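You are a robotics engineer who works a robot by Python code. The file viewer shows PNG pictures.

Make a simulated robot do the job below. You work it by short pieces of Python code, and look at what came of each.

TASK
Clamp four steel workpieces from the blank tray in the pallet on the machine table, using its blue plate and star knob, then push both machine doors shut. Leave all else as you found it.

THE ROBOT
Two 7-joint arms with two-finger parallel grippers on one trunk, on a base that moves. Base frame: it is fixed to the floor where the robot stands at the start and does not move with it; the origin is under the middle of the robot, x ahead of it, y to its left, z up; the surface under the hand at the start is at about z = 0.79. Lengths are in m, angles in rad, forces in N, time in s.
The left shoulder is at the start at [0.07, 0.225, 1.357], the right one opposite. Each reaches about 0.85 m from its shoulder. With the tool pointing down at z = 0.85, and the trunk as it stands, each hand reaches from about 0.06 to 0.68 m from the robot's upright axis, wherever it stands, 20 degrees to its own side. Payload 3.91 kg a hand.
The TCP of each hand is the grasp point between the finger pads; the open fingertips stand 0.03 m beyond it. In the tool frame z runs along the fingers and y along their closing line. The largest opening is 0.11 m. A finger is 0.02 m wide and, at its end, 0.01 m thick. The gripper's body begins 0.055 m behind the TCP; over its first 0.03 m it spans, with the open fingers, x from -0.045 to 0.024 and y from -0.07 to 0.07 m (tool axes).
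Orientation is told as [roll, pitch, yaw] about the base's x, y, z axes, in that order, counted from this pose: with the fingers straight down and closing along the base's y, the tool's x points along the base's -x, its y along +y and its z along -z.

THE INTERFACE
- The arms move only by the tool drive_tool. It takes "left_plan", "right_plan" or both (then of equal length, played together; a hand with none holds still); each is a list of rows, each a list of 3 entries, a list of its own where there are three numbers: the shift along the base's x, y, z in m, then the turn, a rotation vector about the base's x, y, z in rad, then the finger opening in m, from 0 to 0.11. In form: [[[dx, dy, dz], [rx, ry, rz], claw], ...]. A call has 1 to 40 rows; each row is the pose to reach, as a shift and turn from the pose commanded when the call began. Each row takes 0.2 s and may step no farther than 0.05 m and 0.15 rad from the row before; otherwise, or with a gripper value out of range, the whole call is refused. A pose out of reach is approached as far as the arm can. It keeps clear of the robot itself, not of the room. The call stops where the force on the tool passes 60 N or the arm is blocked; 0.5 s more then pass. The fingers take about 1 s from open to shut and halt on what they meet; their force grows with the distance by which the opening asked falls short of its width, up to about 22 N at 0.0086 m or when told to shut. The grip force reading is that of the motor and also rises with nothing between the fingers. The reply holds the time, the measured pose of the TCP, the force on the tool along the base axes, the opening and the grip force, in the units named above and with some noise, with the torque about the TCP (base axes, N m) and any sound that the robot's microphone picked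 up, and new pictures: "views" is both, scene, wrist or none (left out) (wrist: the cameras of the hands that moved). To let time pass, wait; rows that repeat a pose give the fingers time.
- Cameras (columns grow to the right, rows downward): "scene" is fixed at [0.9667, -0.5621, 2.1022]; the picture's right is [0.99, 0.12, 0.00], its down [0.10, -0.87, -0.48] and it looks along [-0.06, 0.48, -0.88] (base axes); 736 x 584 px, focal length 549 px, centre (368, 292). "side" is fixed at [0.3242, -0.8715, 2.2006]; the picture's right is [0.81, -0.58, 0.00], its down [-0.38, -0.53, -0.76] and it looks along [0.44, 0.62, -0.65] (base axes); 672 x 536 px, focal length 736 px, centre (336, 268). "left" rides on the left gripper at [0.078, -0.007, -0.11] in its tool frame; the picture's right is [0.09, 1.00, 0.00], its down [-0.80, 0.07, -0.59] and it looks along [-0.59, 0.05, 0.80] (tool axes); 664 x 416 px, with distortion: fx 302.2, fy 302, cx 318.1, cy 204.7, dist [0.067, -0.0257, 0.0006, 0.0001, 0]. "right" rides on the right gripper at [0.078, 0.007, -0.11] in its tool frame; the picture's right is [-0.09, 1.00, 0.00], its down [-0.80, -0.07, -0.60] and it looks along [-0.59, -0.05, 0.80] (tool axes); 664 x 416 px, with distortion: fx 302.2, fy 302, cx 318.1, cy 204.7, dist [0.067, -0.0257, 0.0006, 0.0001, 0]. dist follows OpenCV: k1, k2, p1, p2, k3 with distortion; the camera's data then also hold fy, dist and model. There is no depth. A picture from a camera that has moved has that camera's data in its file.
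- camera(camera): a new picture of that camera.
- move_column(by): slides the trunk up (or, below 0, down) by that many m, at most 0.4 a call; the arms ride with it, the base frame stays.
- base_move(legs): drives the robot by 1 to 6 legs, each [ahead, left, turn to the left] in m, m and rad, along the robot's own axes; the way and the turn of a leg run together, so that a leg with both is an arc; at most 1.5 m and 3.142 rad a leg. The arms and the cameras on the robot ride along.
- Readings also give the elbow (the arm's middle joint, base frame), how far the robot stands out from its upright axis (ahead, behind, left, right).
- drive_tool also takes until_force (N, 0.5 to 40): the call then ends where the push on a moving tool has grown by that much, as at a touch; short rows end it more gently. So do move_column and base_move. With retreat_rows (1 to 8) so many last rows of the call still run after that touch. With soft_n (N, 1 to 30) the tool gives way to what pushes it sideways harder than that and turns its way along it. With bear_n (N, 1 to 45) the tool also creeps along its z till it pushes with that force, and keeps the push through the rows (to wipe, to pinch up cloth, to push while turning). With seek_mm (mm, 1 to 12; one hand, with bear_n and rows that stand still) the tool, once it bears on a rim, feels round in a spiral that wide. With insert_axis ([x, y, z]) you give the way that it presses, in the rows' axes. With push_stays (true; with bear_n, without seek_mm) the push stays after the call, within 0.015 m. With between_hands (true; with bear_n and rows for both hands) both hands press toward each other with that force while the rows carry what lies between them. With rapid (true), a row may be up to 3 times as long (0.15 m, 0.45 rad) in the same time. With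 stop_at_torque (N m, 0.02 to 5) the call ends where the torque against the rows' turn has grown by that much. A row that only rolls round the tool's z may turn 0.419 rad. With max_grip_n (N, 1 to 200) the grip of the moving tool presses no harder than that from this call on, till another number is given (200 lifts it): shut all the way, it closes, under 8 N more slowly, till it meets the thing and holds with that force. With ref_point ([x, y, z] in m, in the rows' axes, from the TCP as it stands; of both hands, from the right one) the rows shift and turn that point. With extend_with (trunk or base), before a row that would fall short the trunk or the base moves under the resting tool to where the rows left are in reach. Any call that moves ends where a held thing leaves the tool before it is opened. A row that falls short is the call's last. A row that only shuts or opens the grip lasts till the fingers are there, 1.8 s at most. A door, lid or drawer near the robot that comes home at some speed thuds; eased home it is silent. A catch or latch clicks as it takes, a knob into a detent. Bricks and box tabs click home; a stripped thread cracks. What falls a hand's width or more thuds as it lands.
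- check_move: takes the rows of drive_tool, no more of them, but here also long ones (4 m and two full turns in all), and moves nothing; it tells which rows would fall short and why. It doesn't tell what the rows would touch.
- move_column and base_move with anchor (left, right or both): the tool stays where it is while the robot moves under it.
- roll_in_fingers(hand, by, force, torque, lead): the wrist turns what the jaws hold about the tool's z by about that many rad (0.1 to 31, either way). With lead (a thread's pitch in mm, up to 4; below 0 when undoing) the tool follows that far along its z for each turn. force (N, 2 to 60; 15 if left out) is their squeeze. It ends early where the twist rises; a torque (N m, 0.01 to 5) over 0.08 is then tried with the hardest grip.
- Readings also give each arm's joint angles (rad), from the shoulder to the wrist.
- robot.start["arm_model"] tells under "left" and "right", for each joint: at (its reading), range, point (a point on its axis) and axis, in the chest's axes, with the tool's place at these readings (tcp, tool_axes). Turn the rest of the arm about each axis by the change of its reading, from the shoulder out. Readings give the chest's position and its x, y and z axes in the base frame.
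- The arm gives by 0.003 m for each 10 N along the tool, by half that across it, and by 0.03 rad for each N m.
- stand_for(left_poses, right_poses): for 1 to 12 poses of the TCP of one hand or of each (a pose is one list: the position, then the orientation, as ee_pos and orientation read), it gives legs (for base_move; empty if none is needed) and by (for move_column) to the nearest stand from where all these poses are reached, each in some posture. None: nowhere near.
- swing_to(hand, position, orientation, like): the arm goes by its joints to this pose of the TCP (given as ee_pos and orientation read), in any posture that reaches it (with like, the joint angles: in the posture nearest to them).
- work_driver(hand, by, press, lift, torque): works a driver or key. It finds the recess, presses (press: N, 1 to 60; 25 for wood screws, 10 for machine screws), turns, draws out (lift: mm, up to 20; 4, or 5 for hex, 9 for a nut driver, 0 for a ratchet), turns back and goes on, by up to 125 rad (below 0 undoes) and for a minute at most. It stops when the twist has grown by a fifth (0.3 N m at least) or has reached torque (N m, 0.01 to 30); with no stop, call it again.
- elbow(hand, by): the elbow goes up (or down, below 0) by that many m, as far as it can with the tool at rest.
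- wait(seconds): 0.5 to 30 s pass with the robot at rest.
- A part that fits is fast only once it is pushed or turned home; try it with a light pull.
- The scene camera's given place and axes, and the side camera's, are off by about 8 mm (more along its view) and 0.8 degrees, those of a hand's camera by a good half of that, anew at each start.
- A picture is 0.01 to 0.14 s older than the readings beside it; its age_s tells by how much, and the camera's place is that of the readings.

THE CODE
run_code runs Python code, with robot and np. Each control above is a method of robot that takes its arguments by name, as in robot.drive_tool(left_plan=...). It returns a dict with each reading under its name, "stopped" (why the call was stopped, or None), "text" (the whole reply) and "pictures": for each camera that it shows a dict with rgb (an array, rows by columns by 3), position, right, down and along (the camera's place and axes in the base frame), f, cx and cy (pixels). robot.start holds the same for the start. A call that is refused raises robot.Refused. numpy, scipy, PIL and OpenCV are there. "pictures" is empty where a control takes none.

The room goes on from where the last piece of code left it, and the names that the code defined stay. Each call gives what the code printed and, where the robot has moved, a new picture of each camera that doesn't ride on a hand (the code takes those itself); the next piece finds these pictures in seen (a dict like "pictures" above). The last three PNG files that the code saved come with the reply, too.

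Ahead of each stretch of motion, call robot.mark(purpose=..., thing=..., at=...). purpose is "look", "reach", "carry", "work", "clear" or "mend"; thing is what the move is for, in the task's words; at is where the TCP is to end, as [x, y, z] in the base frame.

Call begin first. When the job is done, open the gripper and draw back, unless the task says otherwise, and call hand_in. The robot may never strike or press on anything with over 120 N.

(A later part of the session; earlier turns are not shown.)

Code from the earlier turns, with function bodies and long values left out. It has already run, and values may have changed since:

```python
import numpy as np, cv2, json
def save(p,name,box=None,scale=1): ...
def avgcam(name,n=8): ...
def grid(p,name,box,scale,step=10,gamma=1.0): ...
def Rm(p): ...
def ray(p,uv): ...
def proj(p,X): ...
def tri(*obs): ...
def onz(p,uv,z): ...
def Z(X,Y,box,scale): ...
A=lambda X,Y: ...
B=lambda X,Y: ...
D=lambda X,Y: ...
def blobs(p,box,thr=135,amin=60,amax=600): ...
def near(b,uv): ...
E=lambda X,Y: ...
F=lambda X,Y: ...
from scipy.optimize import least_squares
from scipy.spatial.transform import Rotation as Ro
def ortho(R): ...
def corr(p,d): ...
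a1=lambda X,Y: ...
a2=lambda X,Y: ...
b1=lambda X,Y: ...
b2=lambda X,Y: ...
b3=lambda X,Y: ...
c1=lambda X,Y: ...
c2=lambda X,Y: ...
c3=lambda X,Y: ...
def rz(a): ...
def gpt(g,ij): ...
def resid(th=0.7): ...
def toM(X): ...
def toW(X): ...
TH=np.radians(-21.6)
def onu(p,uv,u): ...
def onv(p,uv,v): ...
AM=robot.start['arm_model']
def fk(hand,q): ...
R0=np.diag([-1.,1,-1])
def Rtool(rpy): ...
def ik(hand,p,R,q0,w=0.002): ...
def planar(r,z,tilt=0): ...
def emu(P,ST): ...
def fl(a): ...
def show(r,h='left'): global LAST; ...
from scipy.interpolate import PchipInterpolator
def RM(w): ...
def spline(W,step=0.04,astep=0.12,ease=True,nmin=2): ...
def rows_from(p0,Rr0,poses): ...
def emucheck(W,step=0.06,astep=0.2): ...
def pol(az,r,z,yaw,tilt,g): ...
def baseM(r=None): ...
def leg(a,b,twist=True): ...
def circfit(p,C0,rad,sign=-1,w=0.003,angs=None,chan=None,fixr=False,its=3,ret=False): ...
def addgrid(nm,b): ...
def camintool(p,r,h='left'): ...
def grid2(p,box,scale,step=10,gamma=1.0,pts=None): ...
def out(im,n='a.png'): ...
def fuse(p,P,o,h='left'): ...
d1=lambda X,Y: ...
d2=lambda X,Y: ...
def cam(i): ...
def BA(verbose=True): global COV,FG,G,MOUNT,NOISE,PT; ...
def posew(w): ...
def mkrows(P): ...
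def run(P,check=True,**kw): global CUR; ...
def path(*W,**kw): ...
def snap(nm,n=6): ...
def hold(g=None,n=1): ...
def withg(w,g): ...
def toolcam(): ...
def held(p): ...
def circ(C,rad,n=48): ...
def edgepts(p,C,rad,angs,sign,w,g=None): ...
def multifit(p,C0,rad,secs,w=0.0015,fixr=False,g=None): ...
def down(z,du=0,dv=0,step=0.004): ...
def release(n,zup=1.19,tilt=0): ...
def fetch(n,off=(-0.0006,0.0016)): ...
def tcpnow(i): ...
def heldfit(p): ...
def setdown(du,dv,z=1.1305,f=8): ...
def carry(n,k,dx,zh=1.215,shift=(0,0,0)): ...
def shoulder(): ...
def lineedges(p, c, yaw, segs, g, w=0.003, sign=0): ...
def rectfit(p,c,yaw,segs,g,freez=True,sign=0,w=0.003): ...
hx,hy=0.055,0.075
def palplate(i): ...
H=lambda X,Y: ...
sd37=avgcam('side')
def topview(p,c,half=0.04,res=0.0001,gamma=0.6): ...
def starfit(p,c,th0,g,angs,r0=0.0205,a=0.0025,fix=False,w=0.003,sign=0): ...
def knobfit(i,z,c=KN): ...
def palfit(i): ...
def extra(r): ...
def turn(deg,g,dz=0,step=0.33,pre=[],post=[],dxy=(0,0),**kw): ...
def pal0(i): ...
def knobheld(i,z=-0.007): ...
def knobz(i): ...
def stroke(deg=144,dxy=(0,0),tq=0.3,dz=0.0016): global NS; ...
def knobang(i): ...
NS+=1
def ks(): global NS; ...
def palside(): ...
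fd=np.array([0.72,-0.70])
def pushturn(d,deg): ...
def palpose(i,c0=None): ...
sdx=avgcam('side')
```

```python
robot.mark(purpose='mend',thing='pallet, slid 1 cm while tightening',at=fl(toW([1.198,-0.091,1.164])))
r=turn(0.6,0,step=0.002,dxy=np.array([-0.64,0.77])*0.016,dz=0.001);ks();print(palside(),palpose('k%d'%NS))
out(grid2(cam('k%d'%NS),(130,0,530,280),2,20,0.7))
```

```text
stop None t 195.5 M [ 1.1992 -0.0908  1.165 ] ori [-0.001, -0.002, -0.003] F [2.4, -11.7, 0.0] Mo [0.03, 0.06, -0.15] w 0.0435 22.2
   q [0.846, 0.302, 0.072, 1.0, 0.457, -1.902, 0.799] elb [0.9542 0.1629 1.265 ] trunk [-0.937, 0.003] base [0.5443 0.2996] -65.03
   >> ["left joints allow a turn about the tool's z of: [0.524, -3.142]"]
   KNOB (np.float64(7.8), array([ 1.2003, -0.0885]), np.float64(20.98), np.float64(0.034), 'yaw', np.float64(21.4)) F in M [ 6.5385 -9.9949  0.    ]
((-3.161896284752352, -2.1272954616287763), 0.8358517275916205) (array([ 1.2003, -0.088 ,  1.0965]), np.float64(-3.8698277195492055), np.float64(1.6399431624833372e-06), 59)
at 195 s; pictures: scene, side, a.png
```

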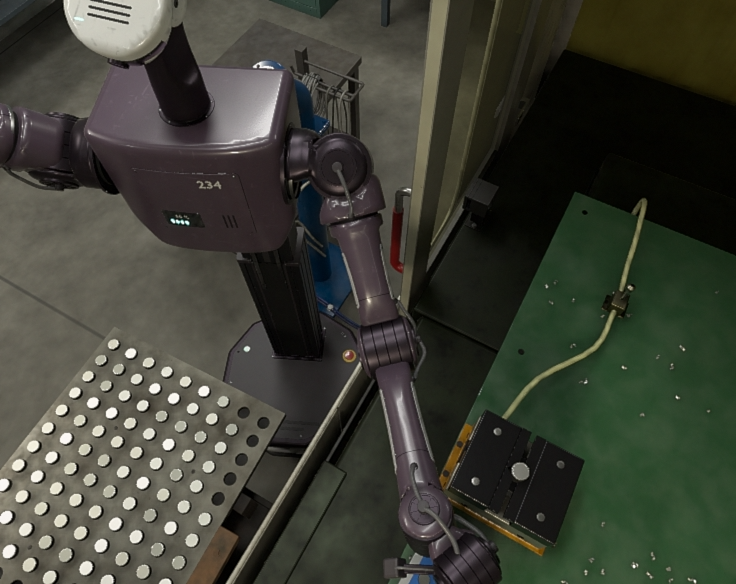

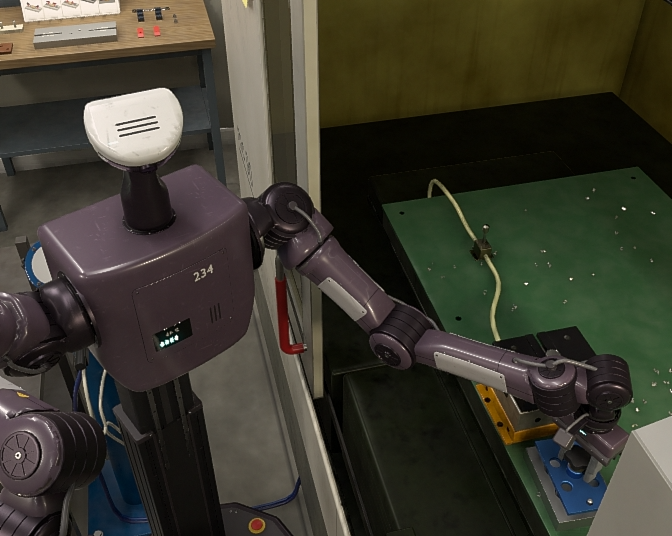

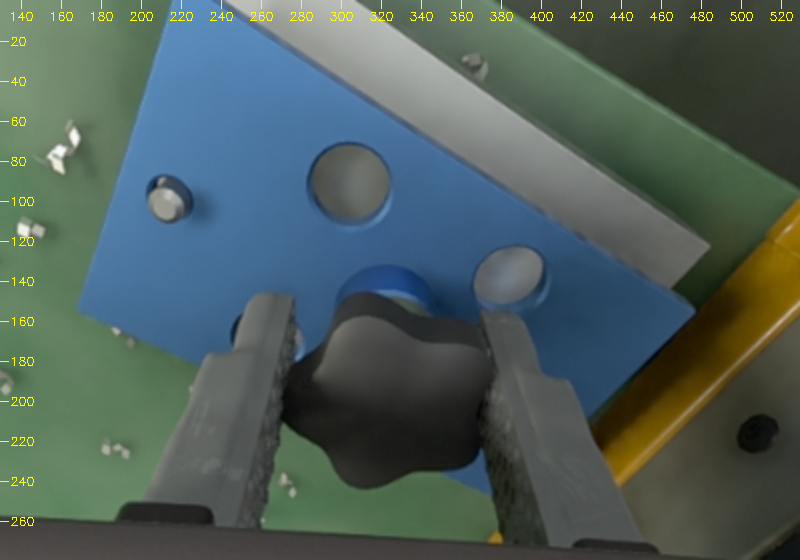

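```python
CUR=np.r_[tcpnow('k%d'%NS)+[-0.002,0.003,0],np.degrees(LAST['left_orientation'][2]-TH),0,0]
robot.mark(purpose='clear',thing='star knob',at=fl(toW([0.84,-0.048,1.10])))
w=withg(CUR,0.064);w2=w.copy();w2[:3]+=[0.002,-0.003,0.048]
r=run([w]+list(spline([w,w2],step=0.035)))
p=snap('l50');sd50=avgcam('side')
CUR[:3]=tcpnow('l50')
P=path((1.15,-0.088,1.222,18,16,0.064),(1.05,-0.075,1.205,0,40,0.064),(0.93,-0.058,1.15,-45,60,0.064),(0.84,-0.048,1.10,-76,70,0.064),step=0.045,astep=0.135)
print(len(P),robot.check_move(left_plan=mkrows(P))['text'])
r=run(P)
sd51=avgcam('side');sc51=avgcam('scene')
out(np.hstack([grid2(p,(130,0,530,290),2,20,0.7),grid2(sd51,(510,420,620,536),5,10,0.7)]))
```

```text
stop None t 199.3 M [ 1.1989 -0.0896  1.2107] ori [0.004, -0.001, 0.006] F [0.8, 0.0, -0.5] Mo [-0.03, 0.01, 0.01] w 0.0643 0.0
   q [0.92, 0.333, 0.026, 1.009, 0.447, -1.993, 0.824] elb [0.9691 0.1607 1.2869] trunk [-0.937, 0.003] base [0.5443 0.2996] -65.03
   >> ["left joints allow a turn about the tool's z of: [0.349, -2.443]"]
   rows 5 dev mm [-0.2171  0.6352 -1.8802] ang [0.0041 0.0005 0.009 ]
18 every row is in reach
stop stopped in row 18 (left hand): the arm was blocked (forearm on something outside); the commanded pose is now the measured one t 204.6 M [ 0.8583 -0.0516  1.1144] ori [-0.449, -1.144, -1.266] F [-0.7, 0.1, 1.1] Mo [0.01, -0.05, 0.01] w 0.0643 0.0
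   q [-0.567, 0.12, -0.168, 2.222, -0.038, -0.454, 0.211] elb [0.747  0.4776 1.1793] trunk [-0.937, 0.003] base [0.5456 0.3003] -64.86
   >> ["left joints allow a turn about the tool's z of: [3.665, -0.873]", 'the left forearm leant on something, up to 50 N', 'hardest press of base, trunk or arm so far: 42 N', 'stops so far: 1', 'stopped in row 18 (left hand): the arm was blocked (forearm on something outside); the commanded pose is now the measured one']
at 205 s; hardest press of base, trunk or arm so far: 42 N; pictures: scene, side, a.png
```

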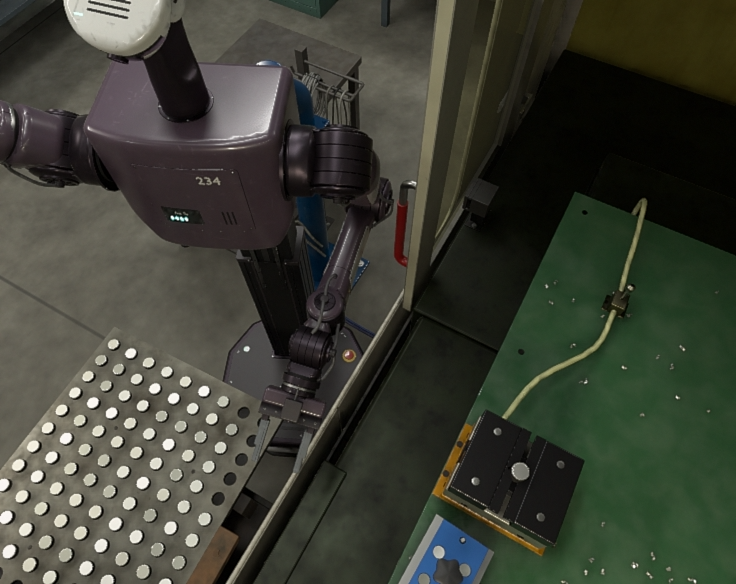

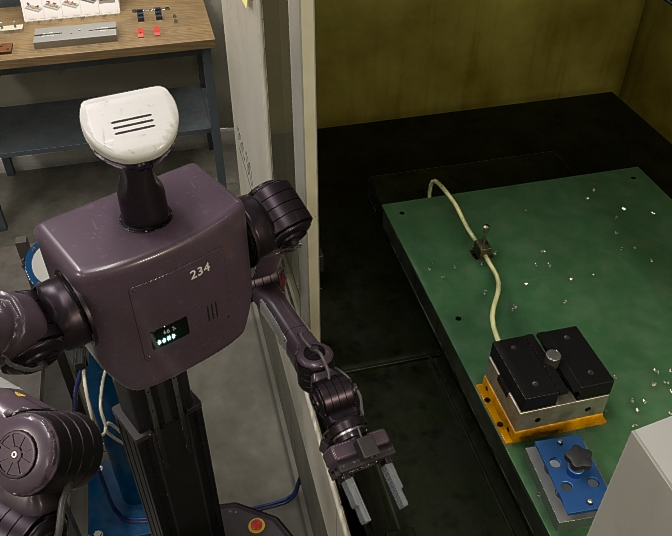

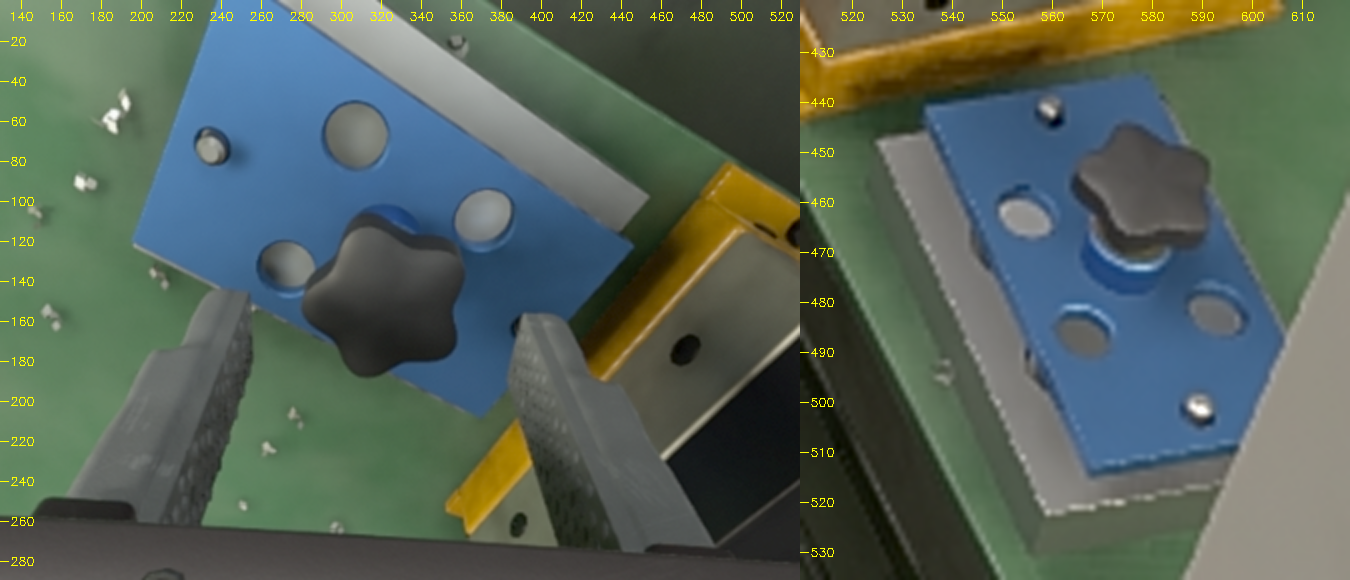

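```python
sc,sd=cam('sc'),cam('sd')
print('redtop old',toM(PT['redtop']));uh=toM(PT['redtop'])[0]
print('left handle now',onu(sc,(402,204),uh))
r1,r2,r3,r0=cam('r1'),cam('r2'),cam('r3'),cam('r0')
X,e=tri((r1,(98,107.5)),(r2,(249.5,202)),(r0,(70,123.5)));print('right handle foot',toM(X),e)
print('right bar',onu(r2,(216,252),uh),onu(r2,(238,190),uh),onu(r1,(2,129),uh))
X,e=tri((r1,(144,103)),(r0,(125,118)),(r3,(487,146)));print('right door corner',toM(X),e)
ST2=np.array([0.29,0.215,0.0])
def Rh(yaw,pitch): return rz(np.radians(yaw))@Ro.from_rotvec([0,-np.radians(90-pitch),0]).as_matrix()@R0   # pitch = fingers' dip below level
def rposes(W,step=0.06,astep=0.2,ease=False):
    global RM
    old=RM;RM=lambda w:Rh(w[3],w[4])
    try: P=spline(W,step,astep,ease)
    finally: RM=old
    return P
b=baseM();Rb=rz(b[2]);pr=Rb.T@(toM(LAST['right_ee_pos'])-[b[0],b[1],0]);print('right in robot',pr)
def emuR(W,ST2,dz):
    P=rposes([(*(rz(ST2[2])@pr+[ST2[0],ST2[1],dz]),np.degrees(ST2[2]),90,0.11)]+W);T_=rz(TH)@Rb@rz(ST2[2]).T
    poses=[(T_@(w[:3]-[ST2[0],ST2[1],dz])+toW([b[0],b[1],0]),T_@Rh(w[3],w[4]),w[5]) for w in P]
    rows=rows_from(np.array(LAST['right_ee_pos']),Rtool(LAST['right_orientation']),poses)
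    return len(rows),robot.check_move(right_plan=rows)['text']
for dz in(0,-0.15,-0.3):
    for pit in(25,0):
        W=[(0.68,-0.40,1.15+0.3*(dz+0.3),-30,pit+15,0.07),(0.745,-0.478,1.10,-35,pit,0.06),(0.80,-0.516,1.10,-35,pit,0.06),(0.80,-0.2,1.10,-10,pit,0.03),(0.80,0.075,1.10,15,pit,0.03)]
        print(dz,pit,emuR(W,ST2,dz))
```

```text
redtop old [0.8046 0.5062 1.1371]
left handle now [0.8046 0.5285 1.1276]
right handle foot [ 0.857  -0.5198  0.8991] [0.0013, 0.0016, 0.0007]
right bar [ 0.8046 -0.518   1.1252] [ 0.8046 -0.5194  0.9213] [ 0.8046 -0.5139  1.1219]
right door corner [ 0.869  -0.4764  0.8022] [0.0034, 0.0013, 0.0028]
right in robot [ 0.4942 -0.3546  1.4166]
0 25 (20, 'every row is in reach')
0 0 (22, 'every row is in reach')
-0.15 25 (19, 'every row is in reach')
-0.15 0 (21, 'every row is in reach')
-0.3 25 (19, 'every row is in reach')
-0.3 0 (21, 'every row is in reach')
at 205 s; hardest press of base, trunk or arm so far: 42 N; pictures: scene, side
```

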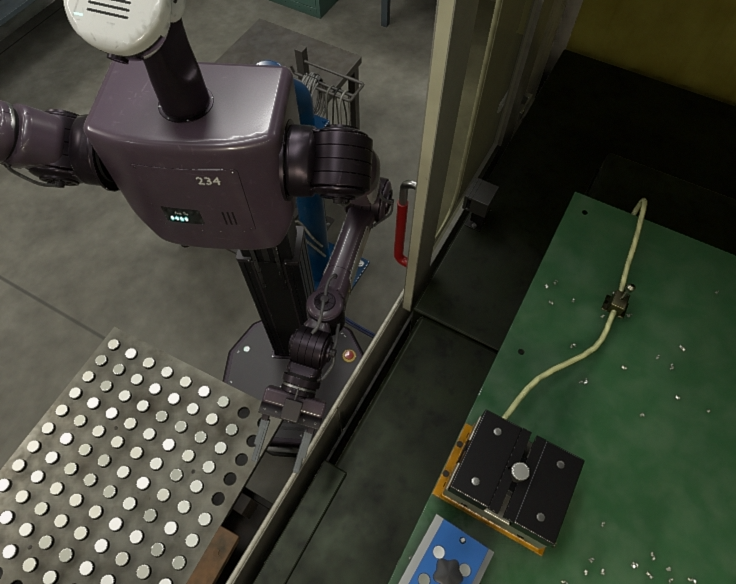

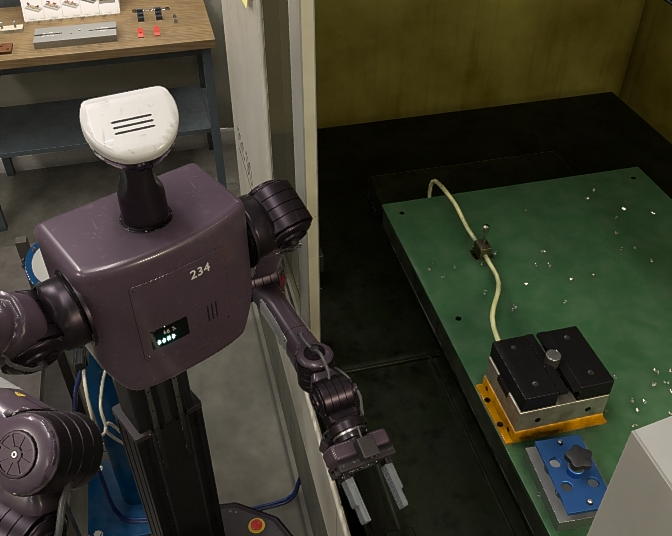

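```python
def track(hand,q,poses,base,zc):
    lo,hi=np.array(AM[hand]['range']).T;Rb=rz(base[2]);c=np.array([base[0],base[1],zc])+Rb@[0.005,0,0];q=np.array(q,float);o=[]
    for p_,R_ in poses:
        pt=Rb.T@(p_-c);Rt=Rb.T@R_
        for it in range(3):
            q0=q.copy()
            def f(x):
                a,b_,_=fk(hand,x);return np.r_[a-pt,0.3*Ro.from_matrix(b_@Rt.T).as_rotvec(),0.01*(x-q0)]
            s=least_squares(f,np.clip(q,lo+1e-4,hi-1e-4),bounds=(lo,hi));q=s.x
        pts=fk(hand,q)[2]@Rb.T+c;o.append((q.copy(),np.linalg.norm(s.fun[:6]),pts[3],pts[5]))
    return o
for dz in(0,-0.18):
    W=[(*(pr+[ST2[0],ST2[1],dz]),0,90,0.11),(0.69,-0.40,1.17,-30,35,0.07),(0.745,-0.478,1.10,-35,15,0.06),(0.80,-0.516,1.10,-35,15,0.06),(0.80,-0.2,1.10,-10,15,0.03),(0.80,0.075,1.10,10,15,0.03)]
    P=rposes(W,0.06,0.2);o=track('right',LAST['right_joint angles'],[(w[:3],Rh(w[3],w[4])) for w in P],ST2,1.443+dz);print(dz)
    for w,(q,e_,el,wr) in list(zip(P,o))[::2]: print('  ',w[:3].round(2),q.round(2),round(e_,3),el.round(2),wr.round(2))
# base sweep
b=baseM();Rb=rz(b[2]);inr=lambda X:Rb.T@(toM(X)-[b[0],b[1],0])
Rt=Rtool(LAST['left_orientation']);tp=np.array(LAST['left_ee_pos'])
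parts={'elbow':inr(LAST['left_elbow']),'tipL':inr(tp+Rt@[0,.045,.03]),'tipR':inr(tp+Rt@[0,-.045,.03]),'shoulder':np.array([.068,.226,1.44]),'rhand':pr,'colbackR':np.array([-.2,-.11,.8]),'colfrontR':np.array([-.02,-.11,.8])}
def sweep(a,c,n=5):
    lg=leg(a,c)
    for t in np.linspace(0,1,n)[1:]:
        th=lg[2]*t;d=rz(a[2]+th/2)@[lg[0]*t,lg[1]*t,0]*np.sinc(th/2/np.pi);pos=np.array([a[0],a[1],0])+d
        print(pos[:2].round(2),round(np.degrees(a[2]+th)),{k:tuple(fl((pos+rz(a[2]+th)@v)[:2].round(2))) for k,v in parts.items()})
sweep(b,ST2,9)
```

```text
0
   [ 0.75 -0.17  1.38] [-0.3   2.27  0.45  1.72 -1.4   0.61  2.17] 0.0 [ 0.44 -0.23  1.63] [ 0.73 -0.17  1.57]
   [ 0.71 -0.25  1.31] [ 0.38  2.   -0.29  2.04 -1.18  0.18  2.27] 0.0 [ 0.33 -0.28  1.56] [ 0.64 -0.23  1.48]
   [ 0.69 -0.34  1.23] [ 0.58  2.14 -1.02  2.11 -0.47 -0.18  2.19] 0.0 [ 0.29 -0.27  1.57] [ 0.58 -0.29  1.37]
   [ 0.69 -0.42  1.15] [ 0.48  1.91 -1.41  1.86  0.32 -0.45  1.94] 0.0 [ 0.32 -0.3   1.52] [ 0.55 -0.33  1.25]
   [ 0.76 -0.49  1.1 ] [ 0.47  1.48 -1.44  1.32  0.6  -0.44  1.85] 0.0 [ 0.38 -0.31  1.4 ] [ 0.61 -0.38  1.15]
   [ 0.8  -0.45  1.1 ] [ 0.53  1.43 -1.42  1.33  0.58 -0.4   1.76] 0.0 [ 0.39 -0.3   1.39] [ 0.64 -0.36  1.15]
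   [ 0.8  -0.33  1.1 ] [ 0.51  1.45 -1.45  1.61  0.72 -0.46  1.54] 0.0 [ 0.39 -0.3   1.4 ] [ 0.63 -0.27  1.15]
   [ 0.8  -0.22  1.1 ] [ 0.5   1.38 -1.48  1.81  0.82 -0.49  1.3 ] 0.0 [ 0.4  -0.3   1.38] [ 0.62 -0.18  1.15]
   [ 0.8 -0.1  1.1] [ 0.51  1.24 -1.5   1.92  0.88 -0.51  1.06] 0.0 [ 0.42 -0.29  1.34] [ 0.62 -0.09  1.15]
   [0.8  0.02 1.1 ] [ 0.53  1.02 -1.53  1.95  0.9  -0.55  0.85] 0.0 [ 0.45 -0.25  1.3 ] [ 0.62 -0.    1.15]
-0.18
   [ 0.75 -0.19  1.23] [-0.23  2.28  0.43  1.69 -1.44  0.62  2.13] 0.0 [ 0.42 -0.23  1.46] [ 0.72 -0.18  1.42]
   [ 0.71 -0.28  1.22] [ 0.55  2.01 -0.21  1.95 -1.35  0.22  2.2 ] 0.0 [ 0.31 -0.28  1.38] [ 0.62 -0.25  1.38]
   [ 0.69 -0.37  1.18] [ 0.93  2.22 -0.92  2.08 -0.76 -0.08  2.17] 0.0 [ 0.23 -0.26  1.37] [ 0.56 -0.31  1.31]
   [ 0.72 -0.45  1.12] [ 0.94  2.1  -1.41  1.95  0.02 -0.41  1.9 ] 0.0 [ 0.25 -0.28  1.35] [ 0.57 -0.35  1.19]
   [ 0.8  -0.51  1.1 ] [ 0.95  1.75 -1.39  1.52  0.09 -0.36  1.81] 0.0 [ 0.33 -0.31  1.29] [ 0.65 -0.41  1.15]
   [ 0.8 -0.4  1.1] [ 0.93  1.85 -1.41  1.86  0.18 -0.45  1.74] 0.0 [ 0.31 -0.3   1.3 ] [ 0.63 -0.32  1.15]
   [ 0.8  -0.28  1.1 ] [ 0.91  1.85 -1.42  2.11  0.25 -0.54  1.62] 0.0 [ 0.31 -0.3   1.31] [ 0.62 -0.23  1.15]
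   [ 0.8  -0.16  1.1 ] [ 0.9   1.75 -1.42  2.3   0.31 -0.65  1.47] 0.0 [ 0.33 -0.31  1.29] [ 0.62 -0.14  1.15]
   [ 0.8  -0.04  1.1 ] [ 0.9   1.51 -1.42  2.39  0.37 -0.81  1.28] 0.0 [ 0.39 -0.31  1.24] [ 0.62 -0.05  1.15]
   [0.8  0.08 1.1 ] [ 0.93  1.16 -1.47  2.37  0.48 -0.96  1.03] 0.0 [ 0.47 -0.28  1.18] [0.62 0.04 1.15]
[0.51 0.31] -57 {'elbow': (0.69, 0.51), 'tipL': (0.92, -0.01), 'tipR': (0.84, -0.04), 'shoulder': (0.74, 0.37), 'rhand': (0.48, -0.3), 'colbackR': (0.31, 0.41), 'colfrontR': (0.41, 0.26)}
[0.48 0.31] -49 {'elbow': (0.62, 0.53), 'tipL': (0.92, 0.06), 'tipR': (0.85, 0.01), 'shoulder': (0.69, 0.41), 'rhand': (0.54, -0.3), 'colbackR': (0.26, 0.39), 'colfrontR': (0.38, 0.25)}
[0.44 0.3 ] -41 {'elbow': (0.55, 0.55), 'tipL': (0.92, 0.12), 'tipR': (0.85, 0.06), 'shoulder': (0.64, 0.43), 'rhand': (0.58, -0.29), 'colbackR': (0.22, 0.35), 'colfrontR': (0.35, 0.23)}
[0.41 0.29] -32 {'elbow': (0.48, 0.55), 'tipL': (0.91, 0.18), 'tipR': (0.85, 0.11), 'shoulder': (0.58, 0.45), 'rhand': (0.63, -0.27), 'colbackR': (0.18, 0.31), 'colfrontR': (0.33, 0.21)}
[0.37 0.28] -24 {'elbow': (0.41, 0.55), 'tipL': (0.89, 0.24), 'tipR': (0.84, 0.16), 'shoulder': (0.53, 0.46), 'rhand': (0.68, -0.25), 'colbackR': (0.15, 0.26), 'colfrontR': (0.31, 0.19)}
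[0.34 0.26] -16 {'elbow': (0.34, 0.53), 'tipL': (0.86, 0.29), 'tipR': (0.82, 0.21), 'shoulder': (0.47, 0.46), 'rhand': (0.72, -0.22), 'colbackR': (0.12, 0.21), 'colfrontR': (0.29, 0.16)}
[0.31 0.24] -8 {'elbow': (0.28, 0.51), 'tipL': (0.82, 0.34), 'tipR': (0.79, 0.26), 'shoulder': (0.41, 0.46), 'rhand': (0.75, -0.18), 'colbackR': (0.1, 0.16), 'colfrontR': (0.28, 0.13)}
[0.29 0.21] 0 {'elbow': (0.22, 0.47), 'tipL': (0.78, 0.39), 'tipR': (0.76, 0.3), 'shoulder': (0.36, 0.44), 'rhand': (0.78, -0.14), 'colbackR': (0.09, 0.1), 'colfrontR': (0.27, 0.1)}
at 205 s; hardest press of base, trunk or arm so far: 42 N; pictures: none, as the robot has not moved
```

```python
mid=np.array([0.40,0.245,np.radians(-52)]);ST2=np.array([0.28,0.22,0.0])
sweep(b,mid,4);sweep(mid,ST2,5)
robot.mark(purpose='reach',thing='handles of the machine doors',at=fl(toW([0.80,0.528,1.08])))
r=robot.base_move(legs=[leg(b,mid),leg(mid,ST2)]);show(r);show(r,'right');extra(r)
pl=avgcam('left');prr=avgcam('right')
out(np.vstack([grid2(pl,(0,0,664,300),2,50,0.7),grid2(prr,(0,0,664,300),2,50,0.7)]))
```

```text
[0.5  0.29] -61 {'elbow': (0.68, 0.48), 'tipL': (0.88, -0.05), 'tipR': (0.8, -0.08), 'shoulder': (0.73, 0.34), 'rhand': (0.43, -0.32), 'colbackR': (0.3, 0.41), 'colfrontR': (0.39, 0.25)}
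[0.45 0.27] -56 {'elbow': (0.62, 0.47), 'tipL': (0.86, -0.04), 'tipR': (0.78, -0.08), 'shoulder': (0.67, 0.34), 'rhand': (0.43, -0.34), 'colbackR': (0.24, 0.37), 'colfrontR': (0.34, 0.22)}
[0.4  0.24] -52 {'elbow': (0.56, 0.46), 'tipL': (0.83, -0.03), 'tipR': (0.76, -0.07), 'shoulder': (0.62, 0.33), 'rhand': (0.42, -0.36), 'colbackR': (0.19, 0.33), 'colfrontR': (0.3, 0.19)}
[0.37 0.25] -39 {'elbow': (0.47, 0.5), 'tipL': (0.85, 0.08), 'tipR': (0.79, 0.02), 'shoulder': (0.56, 0.38), 'rhand': (0.53, -0.34), 'colbackR': (0.14, 0.29), 'colfrontR': (0.28, 0.18)}
[0.34 0.25] -26 {'elbow': (0.38, 0.51), 'tipL': (0.85, 0.19), 'tipR': (0.8, 0.11), 'shoulder': (0.5, 0.42), 'rhand': (0.63, -0.29), 'colbackR': (0.11, 0.24), 'colfrontR': (0.27, 0.16)}
[0.31 0.24] -13 {'elbow': (0.29, 0.5), 'tipL': (0.82, 0.29), 'tipR': (0.78, 0.21), 'shoulder': (0.42, 0.44), 'rhand': (0.71, -0.22), 'colbackR': (0.09, 0.17), 'colfrontR': (0.26, 0.13)}
[0.28 0.22] 0 {'elbow': (0.21, 0.48), 'tipL': (0.77, 0.39), 'tipR': (0.75, 0.3), 'shoulder': (0.35, 0.45), 'rhand': (0.77, -0.13), 'colbackR': (0.08, 0.11), 'colfrontR': (0.26, 0.11)}
stop None t 208.3 M [0.7303 0.3616 1.1145] ori [-0.449, -1.142, -0.124] F [0.4, -0.5, 0.6] Mo [0.0, 0.01, -0.01] w 0.0643 0.1
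   q [-0.564, 0.12, -0.168, 2.22, -0.038, -0.456, 0.211] elb [0.2037 0.4813 1.1811] trunk [-0.937, 0.003] base [0.2779 0.2217] 0.23
stop None t 208.3 M [ 0.7795 -0.1251  1.4168] ori [0.001, 0.002, -0.374] F [-0.4, 0.0, 0.0] Mo [0.0, -0.02, 0.0] w 0.11 0.2
   q [-0.468, 2.557, 0.511, 1.459, -1.466, 0.859, 2.002] elb [ 0.4801 -0.1595  1.662 ] trunk [-0.937, 0.003] base [0.2779 0.2217] 0.23
   >> ['hardest press of base, trunk or arm so far: 42 N', 'stops so far: 1']
at 208 s; hardest press of base, trunk or arm so far: 42 N; pictures: scene, side, a.png
```

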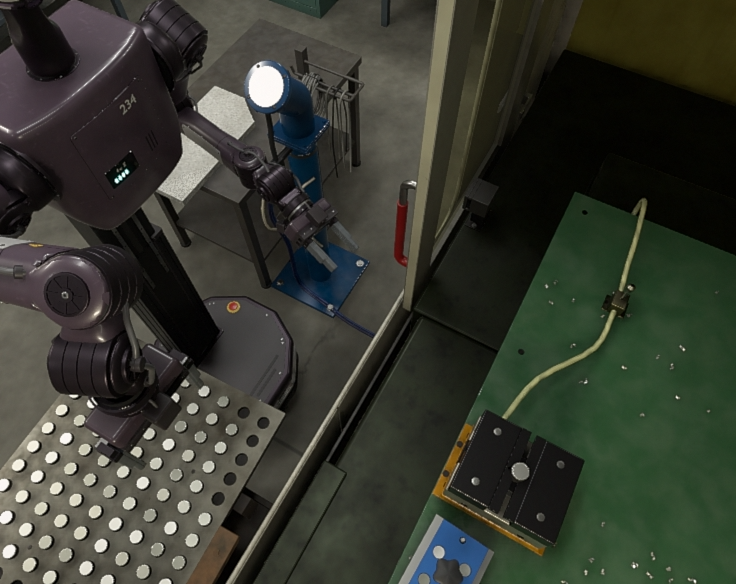

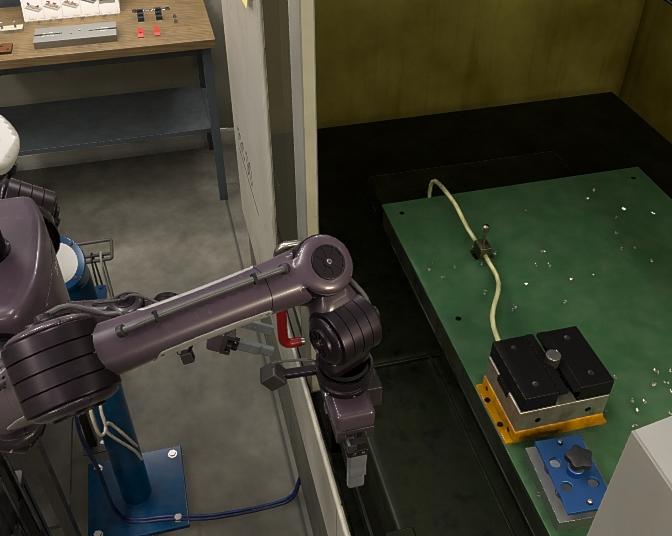

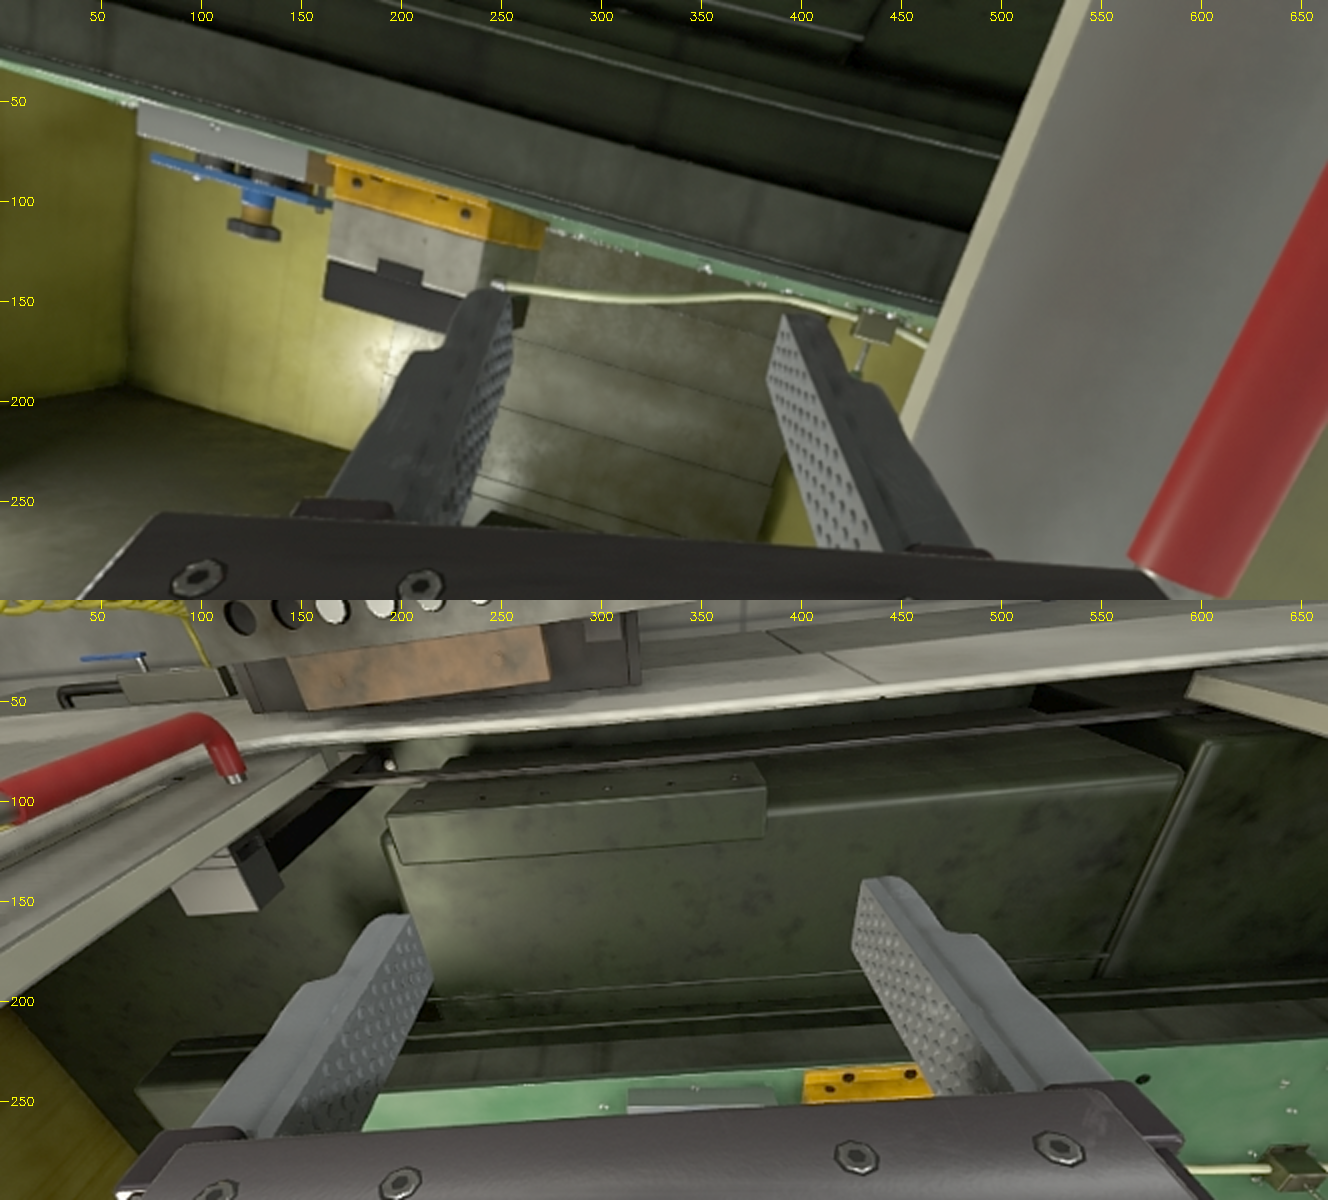

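```python
plc=corr(fuse(pl,LAST['left_ee_pos'],LAST['left_orientation']),MOUNT['left']);prc=corr(fuse(prr,LAST['right_ee_pos'],LAST['right_orientation'],'right'),MOUNT['right'])
X,e=tri((plc,(589,286)),(sc,(402,203.5)));print('left handle',toM(X),e);HL=toM(X)[:2]
X,e=tri((prc,(4,104)),(r2,(216,252)));print('right handle',toM(X),e)
X,e=tri((r1,(98,107.5)),(r2,(249.5,202)),(r0,(70,123.5)),(prc,(117.5,89)));print('right foot',toM(X),e)
HR=np.array([0.8045,-0.519])
out(grid2(plc,(50,40,190,135),8,10,0.7)[::-1,::-1])
def ypr(h):
    R=rz(TH).T@Rtool(LAST[h+'_orientation']);z=R[:,2];return np.degrees(np.arctan2(z[1],z[0])),np.degrees(np.arcsin(-z[2])),R
print(ypr('left'))
def plan(h,W,n=None,step=0.04,astep=0.12):
    p0=toM(LAST[h+'_ee_pos']);y,pt,R=ypr(h)
    if pt>85: y,pt=np.degrees(LAST[h+'_orientation'][2]-TH),90
    w0=(*p0,y,pt,LAST[h+'_width']);P=rposes([w0]+W,step,astep,True)
    if n is not None and n!=len(P):
        Q=np.vstack([w0,P]);P=PchipInterpolator(np.linspace(0,1,len(Q)),Q,axis=0)(np.linspace(0,1,n+1)[1:])
    res=Ro.from_matrix(R@Rh(y,pt).T).as_rotvec()
    poses=[(w[:3],Ro.from_rotvec(res*max(0,1-1.5*(i+1)/len(P))).as_matrix()@Rh(w[3],w[4]),w[5]) for i,w in enumerate(P)]
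    rows=rows_from(np.array(LAST[h+'_ee_pos']),Rtool(LAST[h+'_orientation']),[(toW(a),rz(TH)@b_,g) for a,b_,g in poses])
    return rows,poses
dR=np.array([np.cos(np.radians(-30)),np.sin(np.radians(-30))])
WR=[(0.69,-0.385,1.18,-27,38,0.075),(*(HR-0.065*dR),1.09,-30,15,0.06)]
WL=[(0.725,0.45,1.10,5,17,0.06),(HL[0]-0.06,HL[1],1.09,0,15,0.06)]
rR,pR=plan('right',WR);rL,pL=plan('left',WL,n=len(rR))
print(len(rR),robot.check_move(left_plan=rL,right_plan=rR)['text'])
for h,ps in(('left',pL),('right',pR)):
    o=track(h,LAST[h+'_joint angles'],[(a,b_) for a,b_,g in ps],baseM(),1.443)
    for (q,e_,el,wr) in o[::3]+o[-1:]: print(h,q.round(2),round(e_,3),el.round(2),wr.round(2))
```

```text
left handle [0.8041 0.5281 1.1321] [0.0017, 0.0017]
right handle [ 0.8043 -0.5184  1.1275] [0.0018, 0.0018]
right foot [ 0.8499 -0.5128  0.9108] [0.0008, 0.0024, 0.0008, 0.001]
(np.float64(-13.418668756344161), np.float64(21.997449418140388), array([[-0.4025,  0.1567,  0.9019],
       [-0.1041,  0.971 , -0.2152],
       [-0.9095, -0.1805, -0.3746]]))
15 every row is in reach
left [-0.56  0.11 -0.18  2.21 -0.01 -0.46  0.17] 0.0 [0.21 0.48 1.18] [0.56 0.4  1.19]
left [-0.59  0.08 -0.2   2.21  0.11 -0.42  0.07] 0.0 [0.2  0.47 1.18] [0.55 0.4  1.18]
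left [-0.61  0.04 -0.19  2.18  0.25 -0.32 -0.03] 0.0 [0.19 0.45 1.19] [0.55 0.41 1.17]
left [-0.63  0.12 -0.05  2.14  0.17 -0.24  0.08] 0.0 [0.19 0.48 1.19] [0.55 0.46 1.15]
left [-0.6   0.24  0.08  2.08  0.03 -0.19  0.25] 0.0 [0.2  0.52 1.19] [0.56 0.51 1.14]
left [-0.59  0.28  0.12  2.05 -0.03 -0.17  0.3 ] 0.0 [0.2  0.53 1.19] [0.56 0.53 1.14]
right [-0.45  2.49  0.51  1.51 -1.44  0.8   2.05] 0.0 [ 0.47 -0.17  1.66] [ 0.77 -0.13  1.6 ]
right [-0.11  2.    0.32  1.89 -1.4   0.32  2.25] 0.0 [ 0.38 -0.27  1.57] [ 0.68 -0.19  1.53]
right [ 0.6   2.05 -0.73  2.09 -0.86 -0.03  2.25] 0.0 [ 0.29 -0.27  1.56] [ 0.6  -0.25  1.43]
right [ 0.58  2.03 -1.27  1.98 -0.08 -0.31  2.02] 0.0 [ 0.29 -0.28  1.54] [ 0.56 -0.31  1.31]
right [ 0.49  1.64 -1.48  1.49  0.53 -0.36  1.87] 0.0 [ 0.35 -0.3   1.44] [ 0.57 -0.37  1.18]
right [ 0.47  1.45 -1.49  1.23  0.65 -0.32  1.87] 0.0 [ 0.38 -0.3   1.4 ] [ 0.59 -0.39  1.14]
at 208 s; hardest press of base, trunk or arm so far: 42 N; pictures: scene, side, a.png
```

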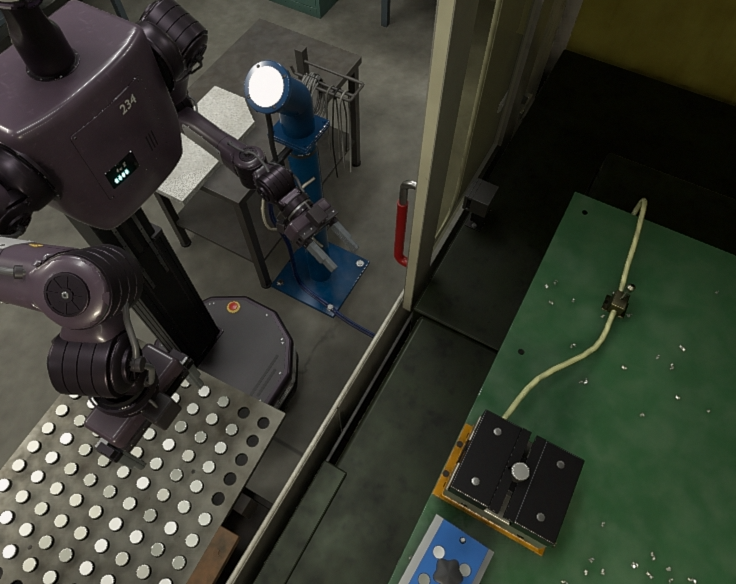

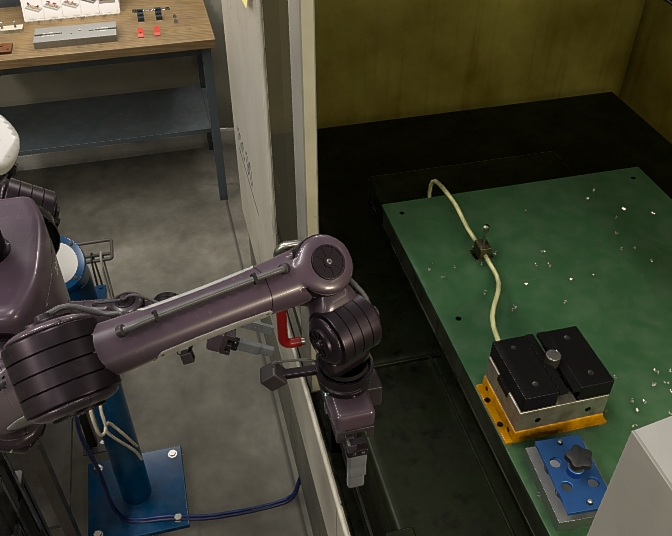

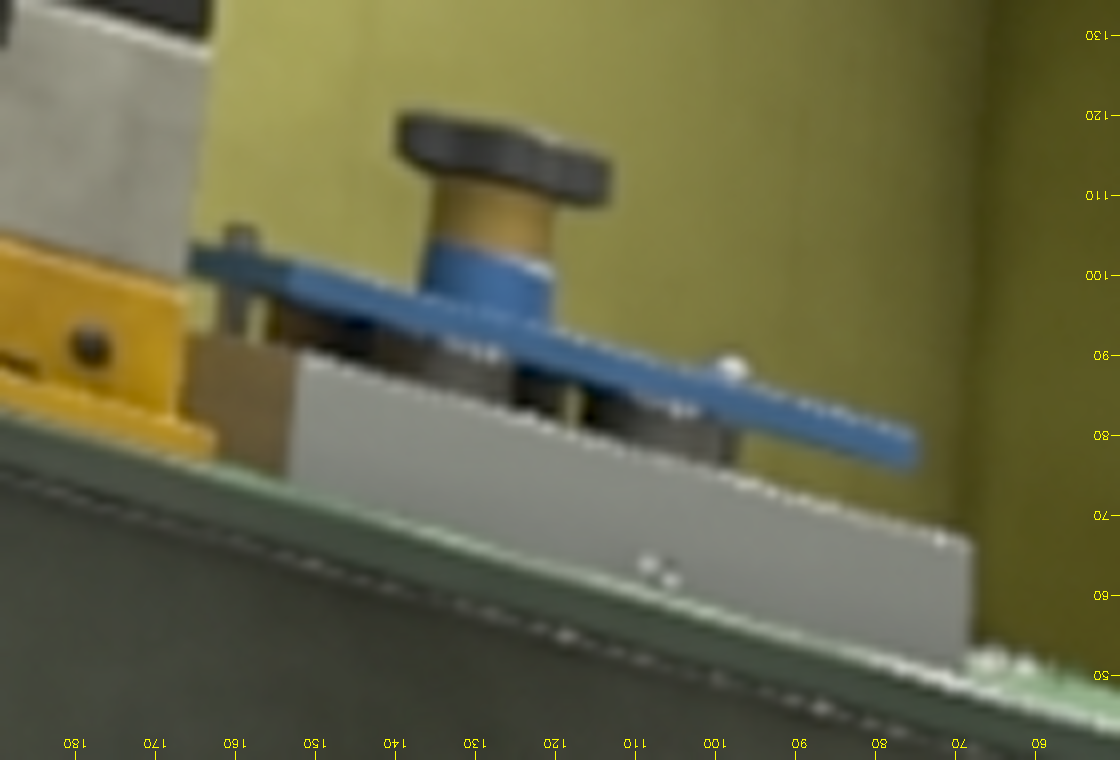

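```python
dL=np.array([np.cos(np.radians(15)),np.sin(np.radians(15))])
WL=[(0.73,0.44,1.10,3,18,0.06),(*(HL-0.065*dL),1.09,15,15,0.06)]
rR,pR=plan('right',WR,step=0.033,astep=0.1);rL,pL=plan('left',WL,n=len(rR))
t=robot.check_move(left_plan=rL,right_plan=rR)['text'];print(t);assert 'every row' in t
r=robot.drive_tool(left_plan=rL,right_plan=rR);show(r);show(r,'right');extra(r)
def hands():
    a=corr(fuse(avgcam('left',4),LAST['left_ee_pos'],LAST['left_orientation']),MOUNT['left']);b=corr(fuse(avgcam('right',4),LAST['right_ee_pos'],LAST['right_orientation'],'right'),MOUNT['right']);return a,b
plc,prc=hands();zz=np.linspace(1.0,1.13,14)
out(np.vstack([grid2(plc,(0,0,664,300),2,50,0.7,proj(plc,toW([[*HL,z] for z in zz]))[::1]),grid2(prc,(0,0,664,300),2,50,0.7,proj(prc,toW([[*HR,z] for z in zz])))]))
print(proj(plc,toW([*HL,1.07])),proj(prc,toW([*HR,1.07])))
```

```text
every row is in reach
stop None t 213.1 M [0.7446 0.5114 1.0896] ori [-0.012, -1.306, -0.106] F [-0.4, 0.0, -0.1] Mo [-0.02, -0.02, 0.0] w 0.0615 0.0
   q [-0.548, 0.045, -0.026, 2.073, 0.288, -0.227, 0.045] elb [0.2094 0.4606 1.1747] trunk [-0.937, 0.003] base [0.2779 0.2217] 0.23
stop None t 213.1 M [ 0.7475 -0.4849  1.0926] ori [-0.011, -1.305, -0.891] F [0.6, 0.3, -0.2] Mo [-0.01, 0.02, -0.02] w 0.0598 0.0
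   q [0.548, 1.485, -1.569, 1.271, 0.658, -0.342, 1.868] elb [ 0.37   -0.2993  1.4043] trunk [-0.937, 0.003] base [0.2779 0.2217] 0.23
   >> ["left joints allow a turn about the tool's z of: [3.491, -0.698]", "right joints allow a turn about the tool's z of: [1.047, -4.887]", 'hardest press of base, trunk or arm so far: 42 N', 'stops so far: 1']
[[321.007  136.2865]] [[315.8481 128.119 ]]
at 213 s; hardest press of base, trunk or arm so far: 42 N; pictures: scene, side, a.png
```

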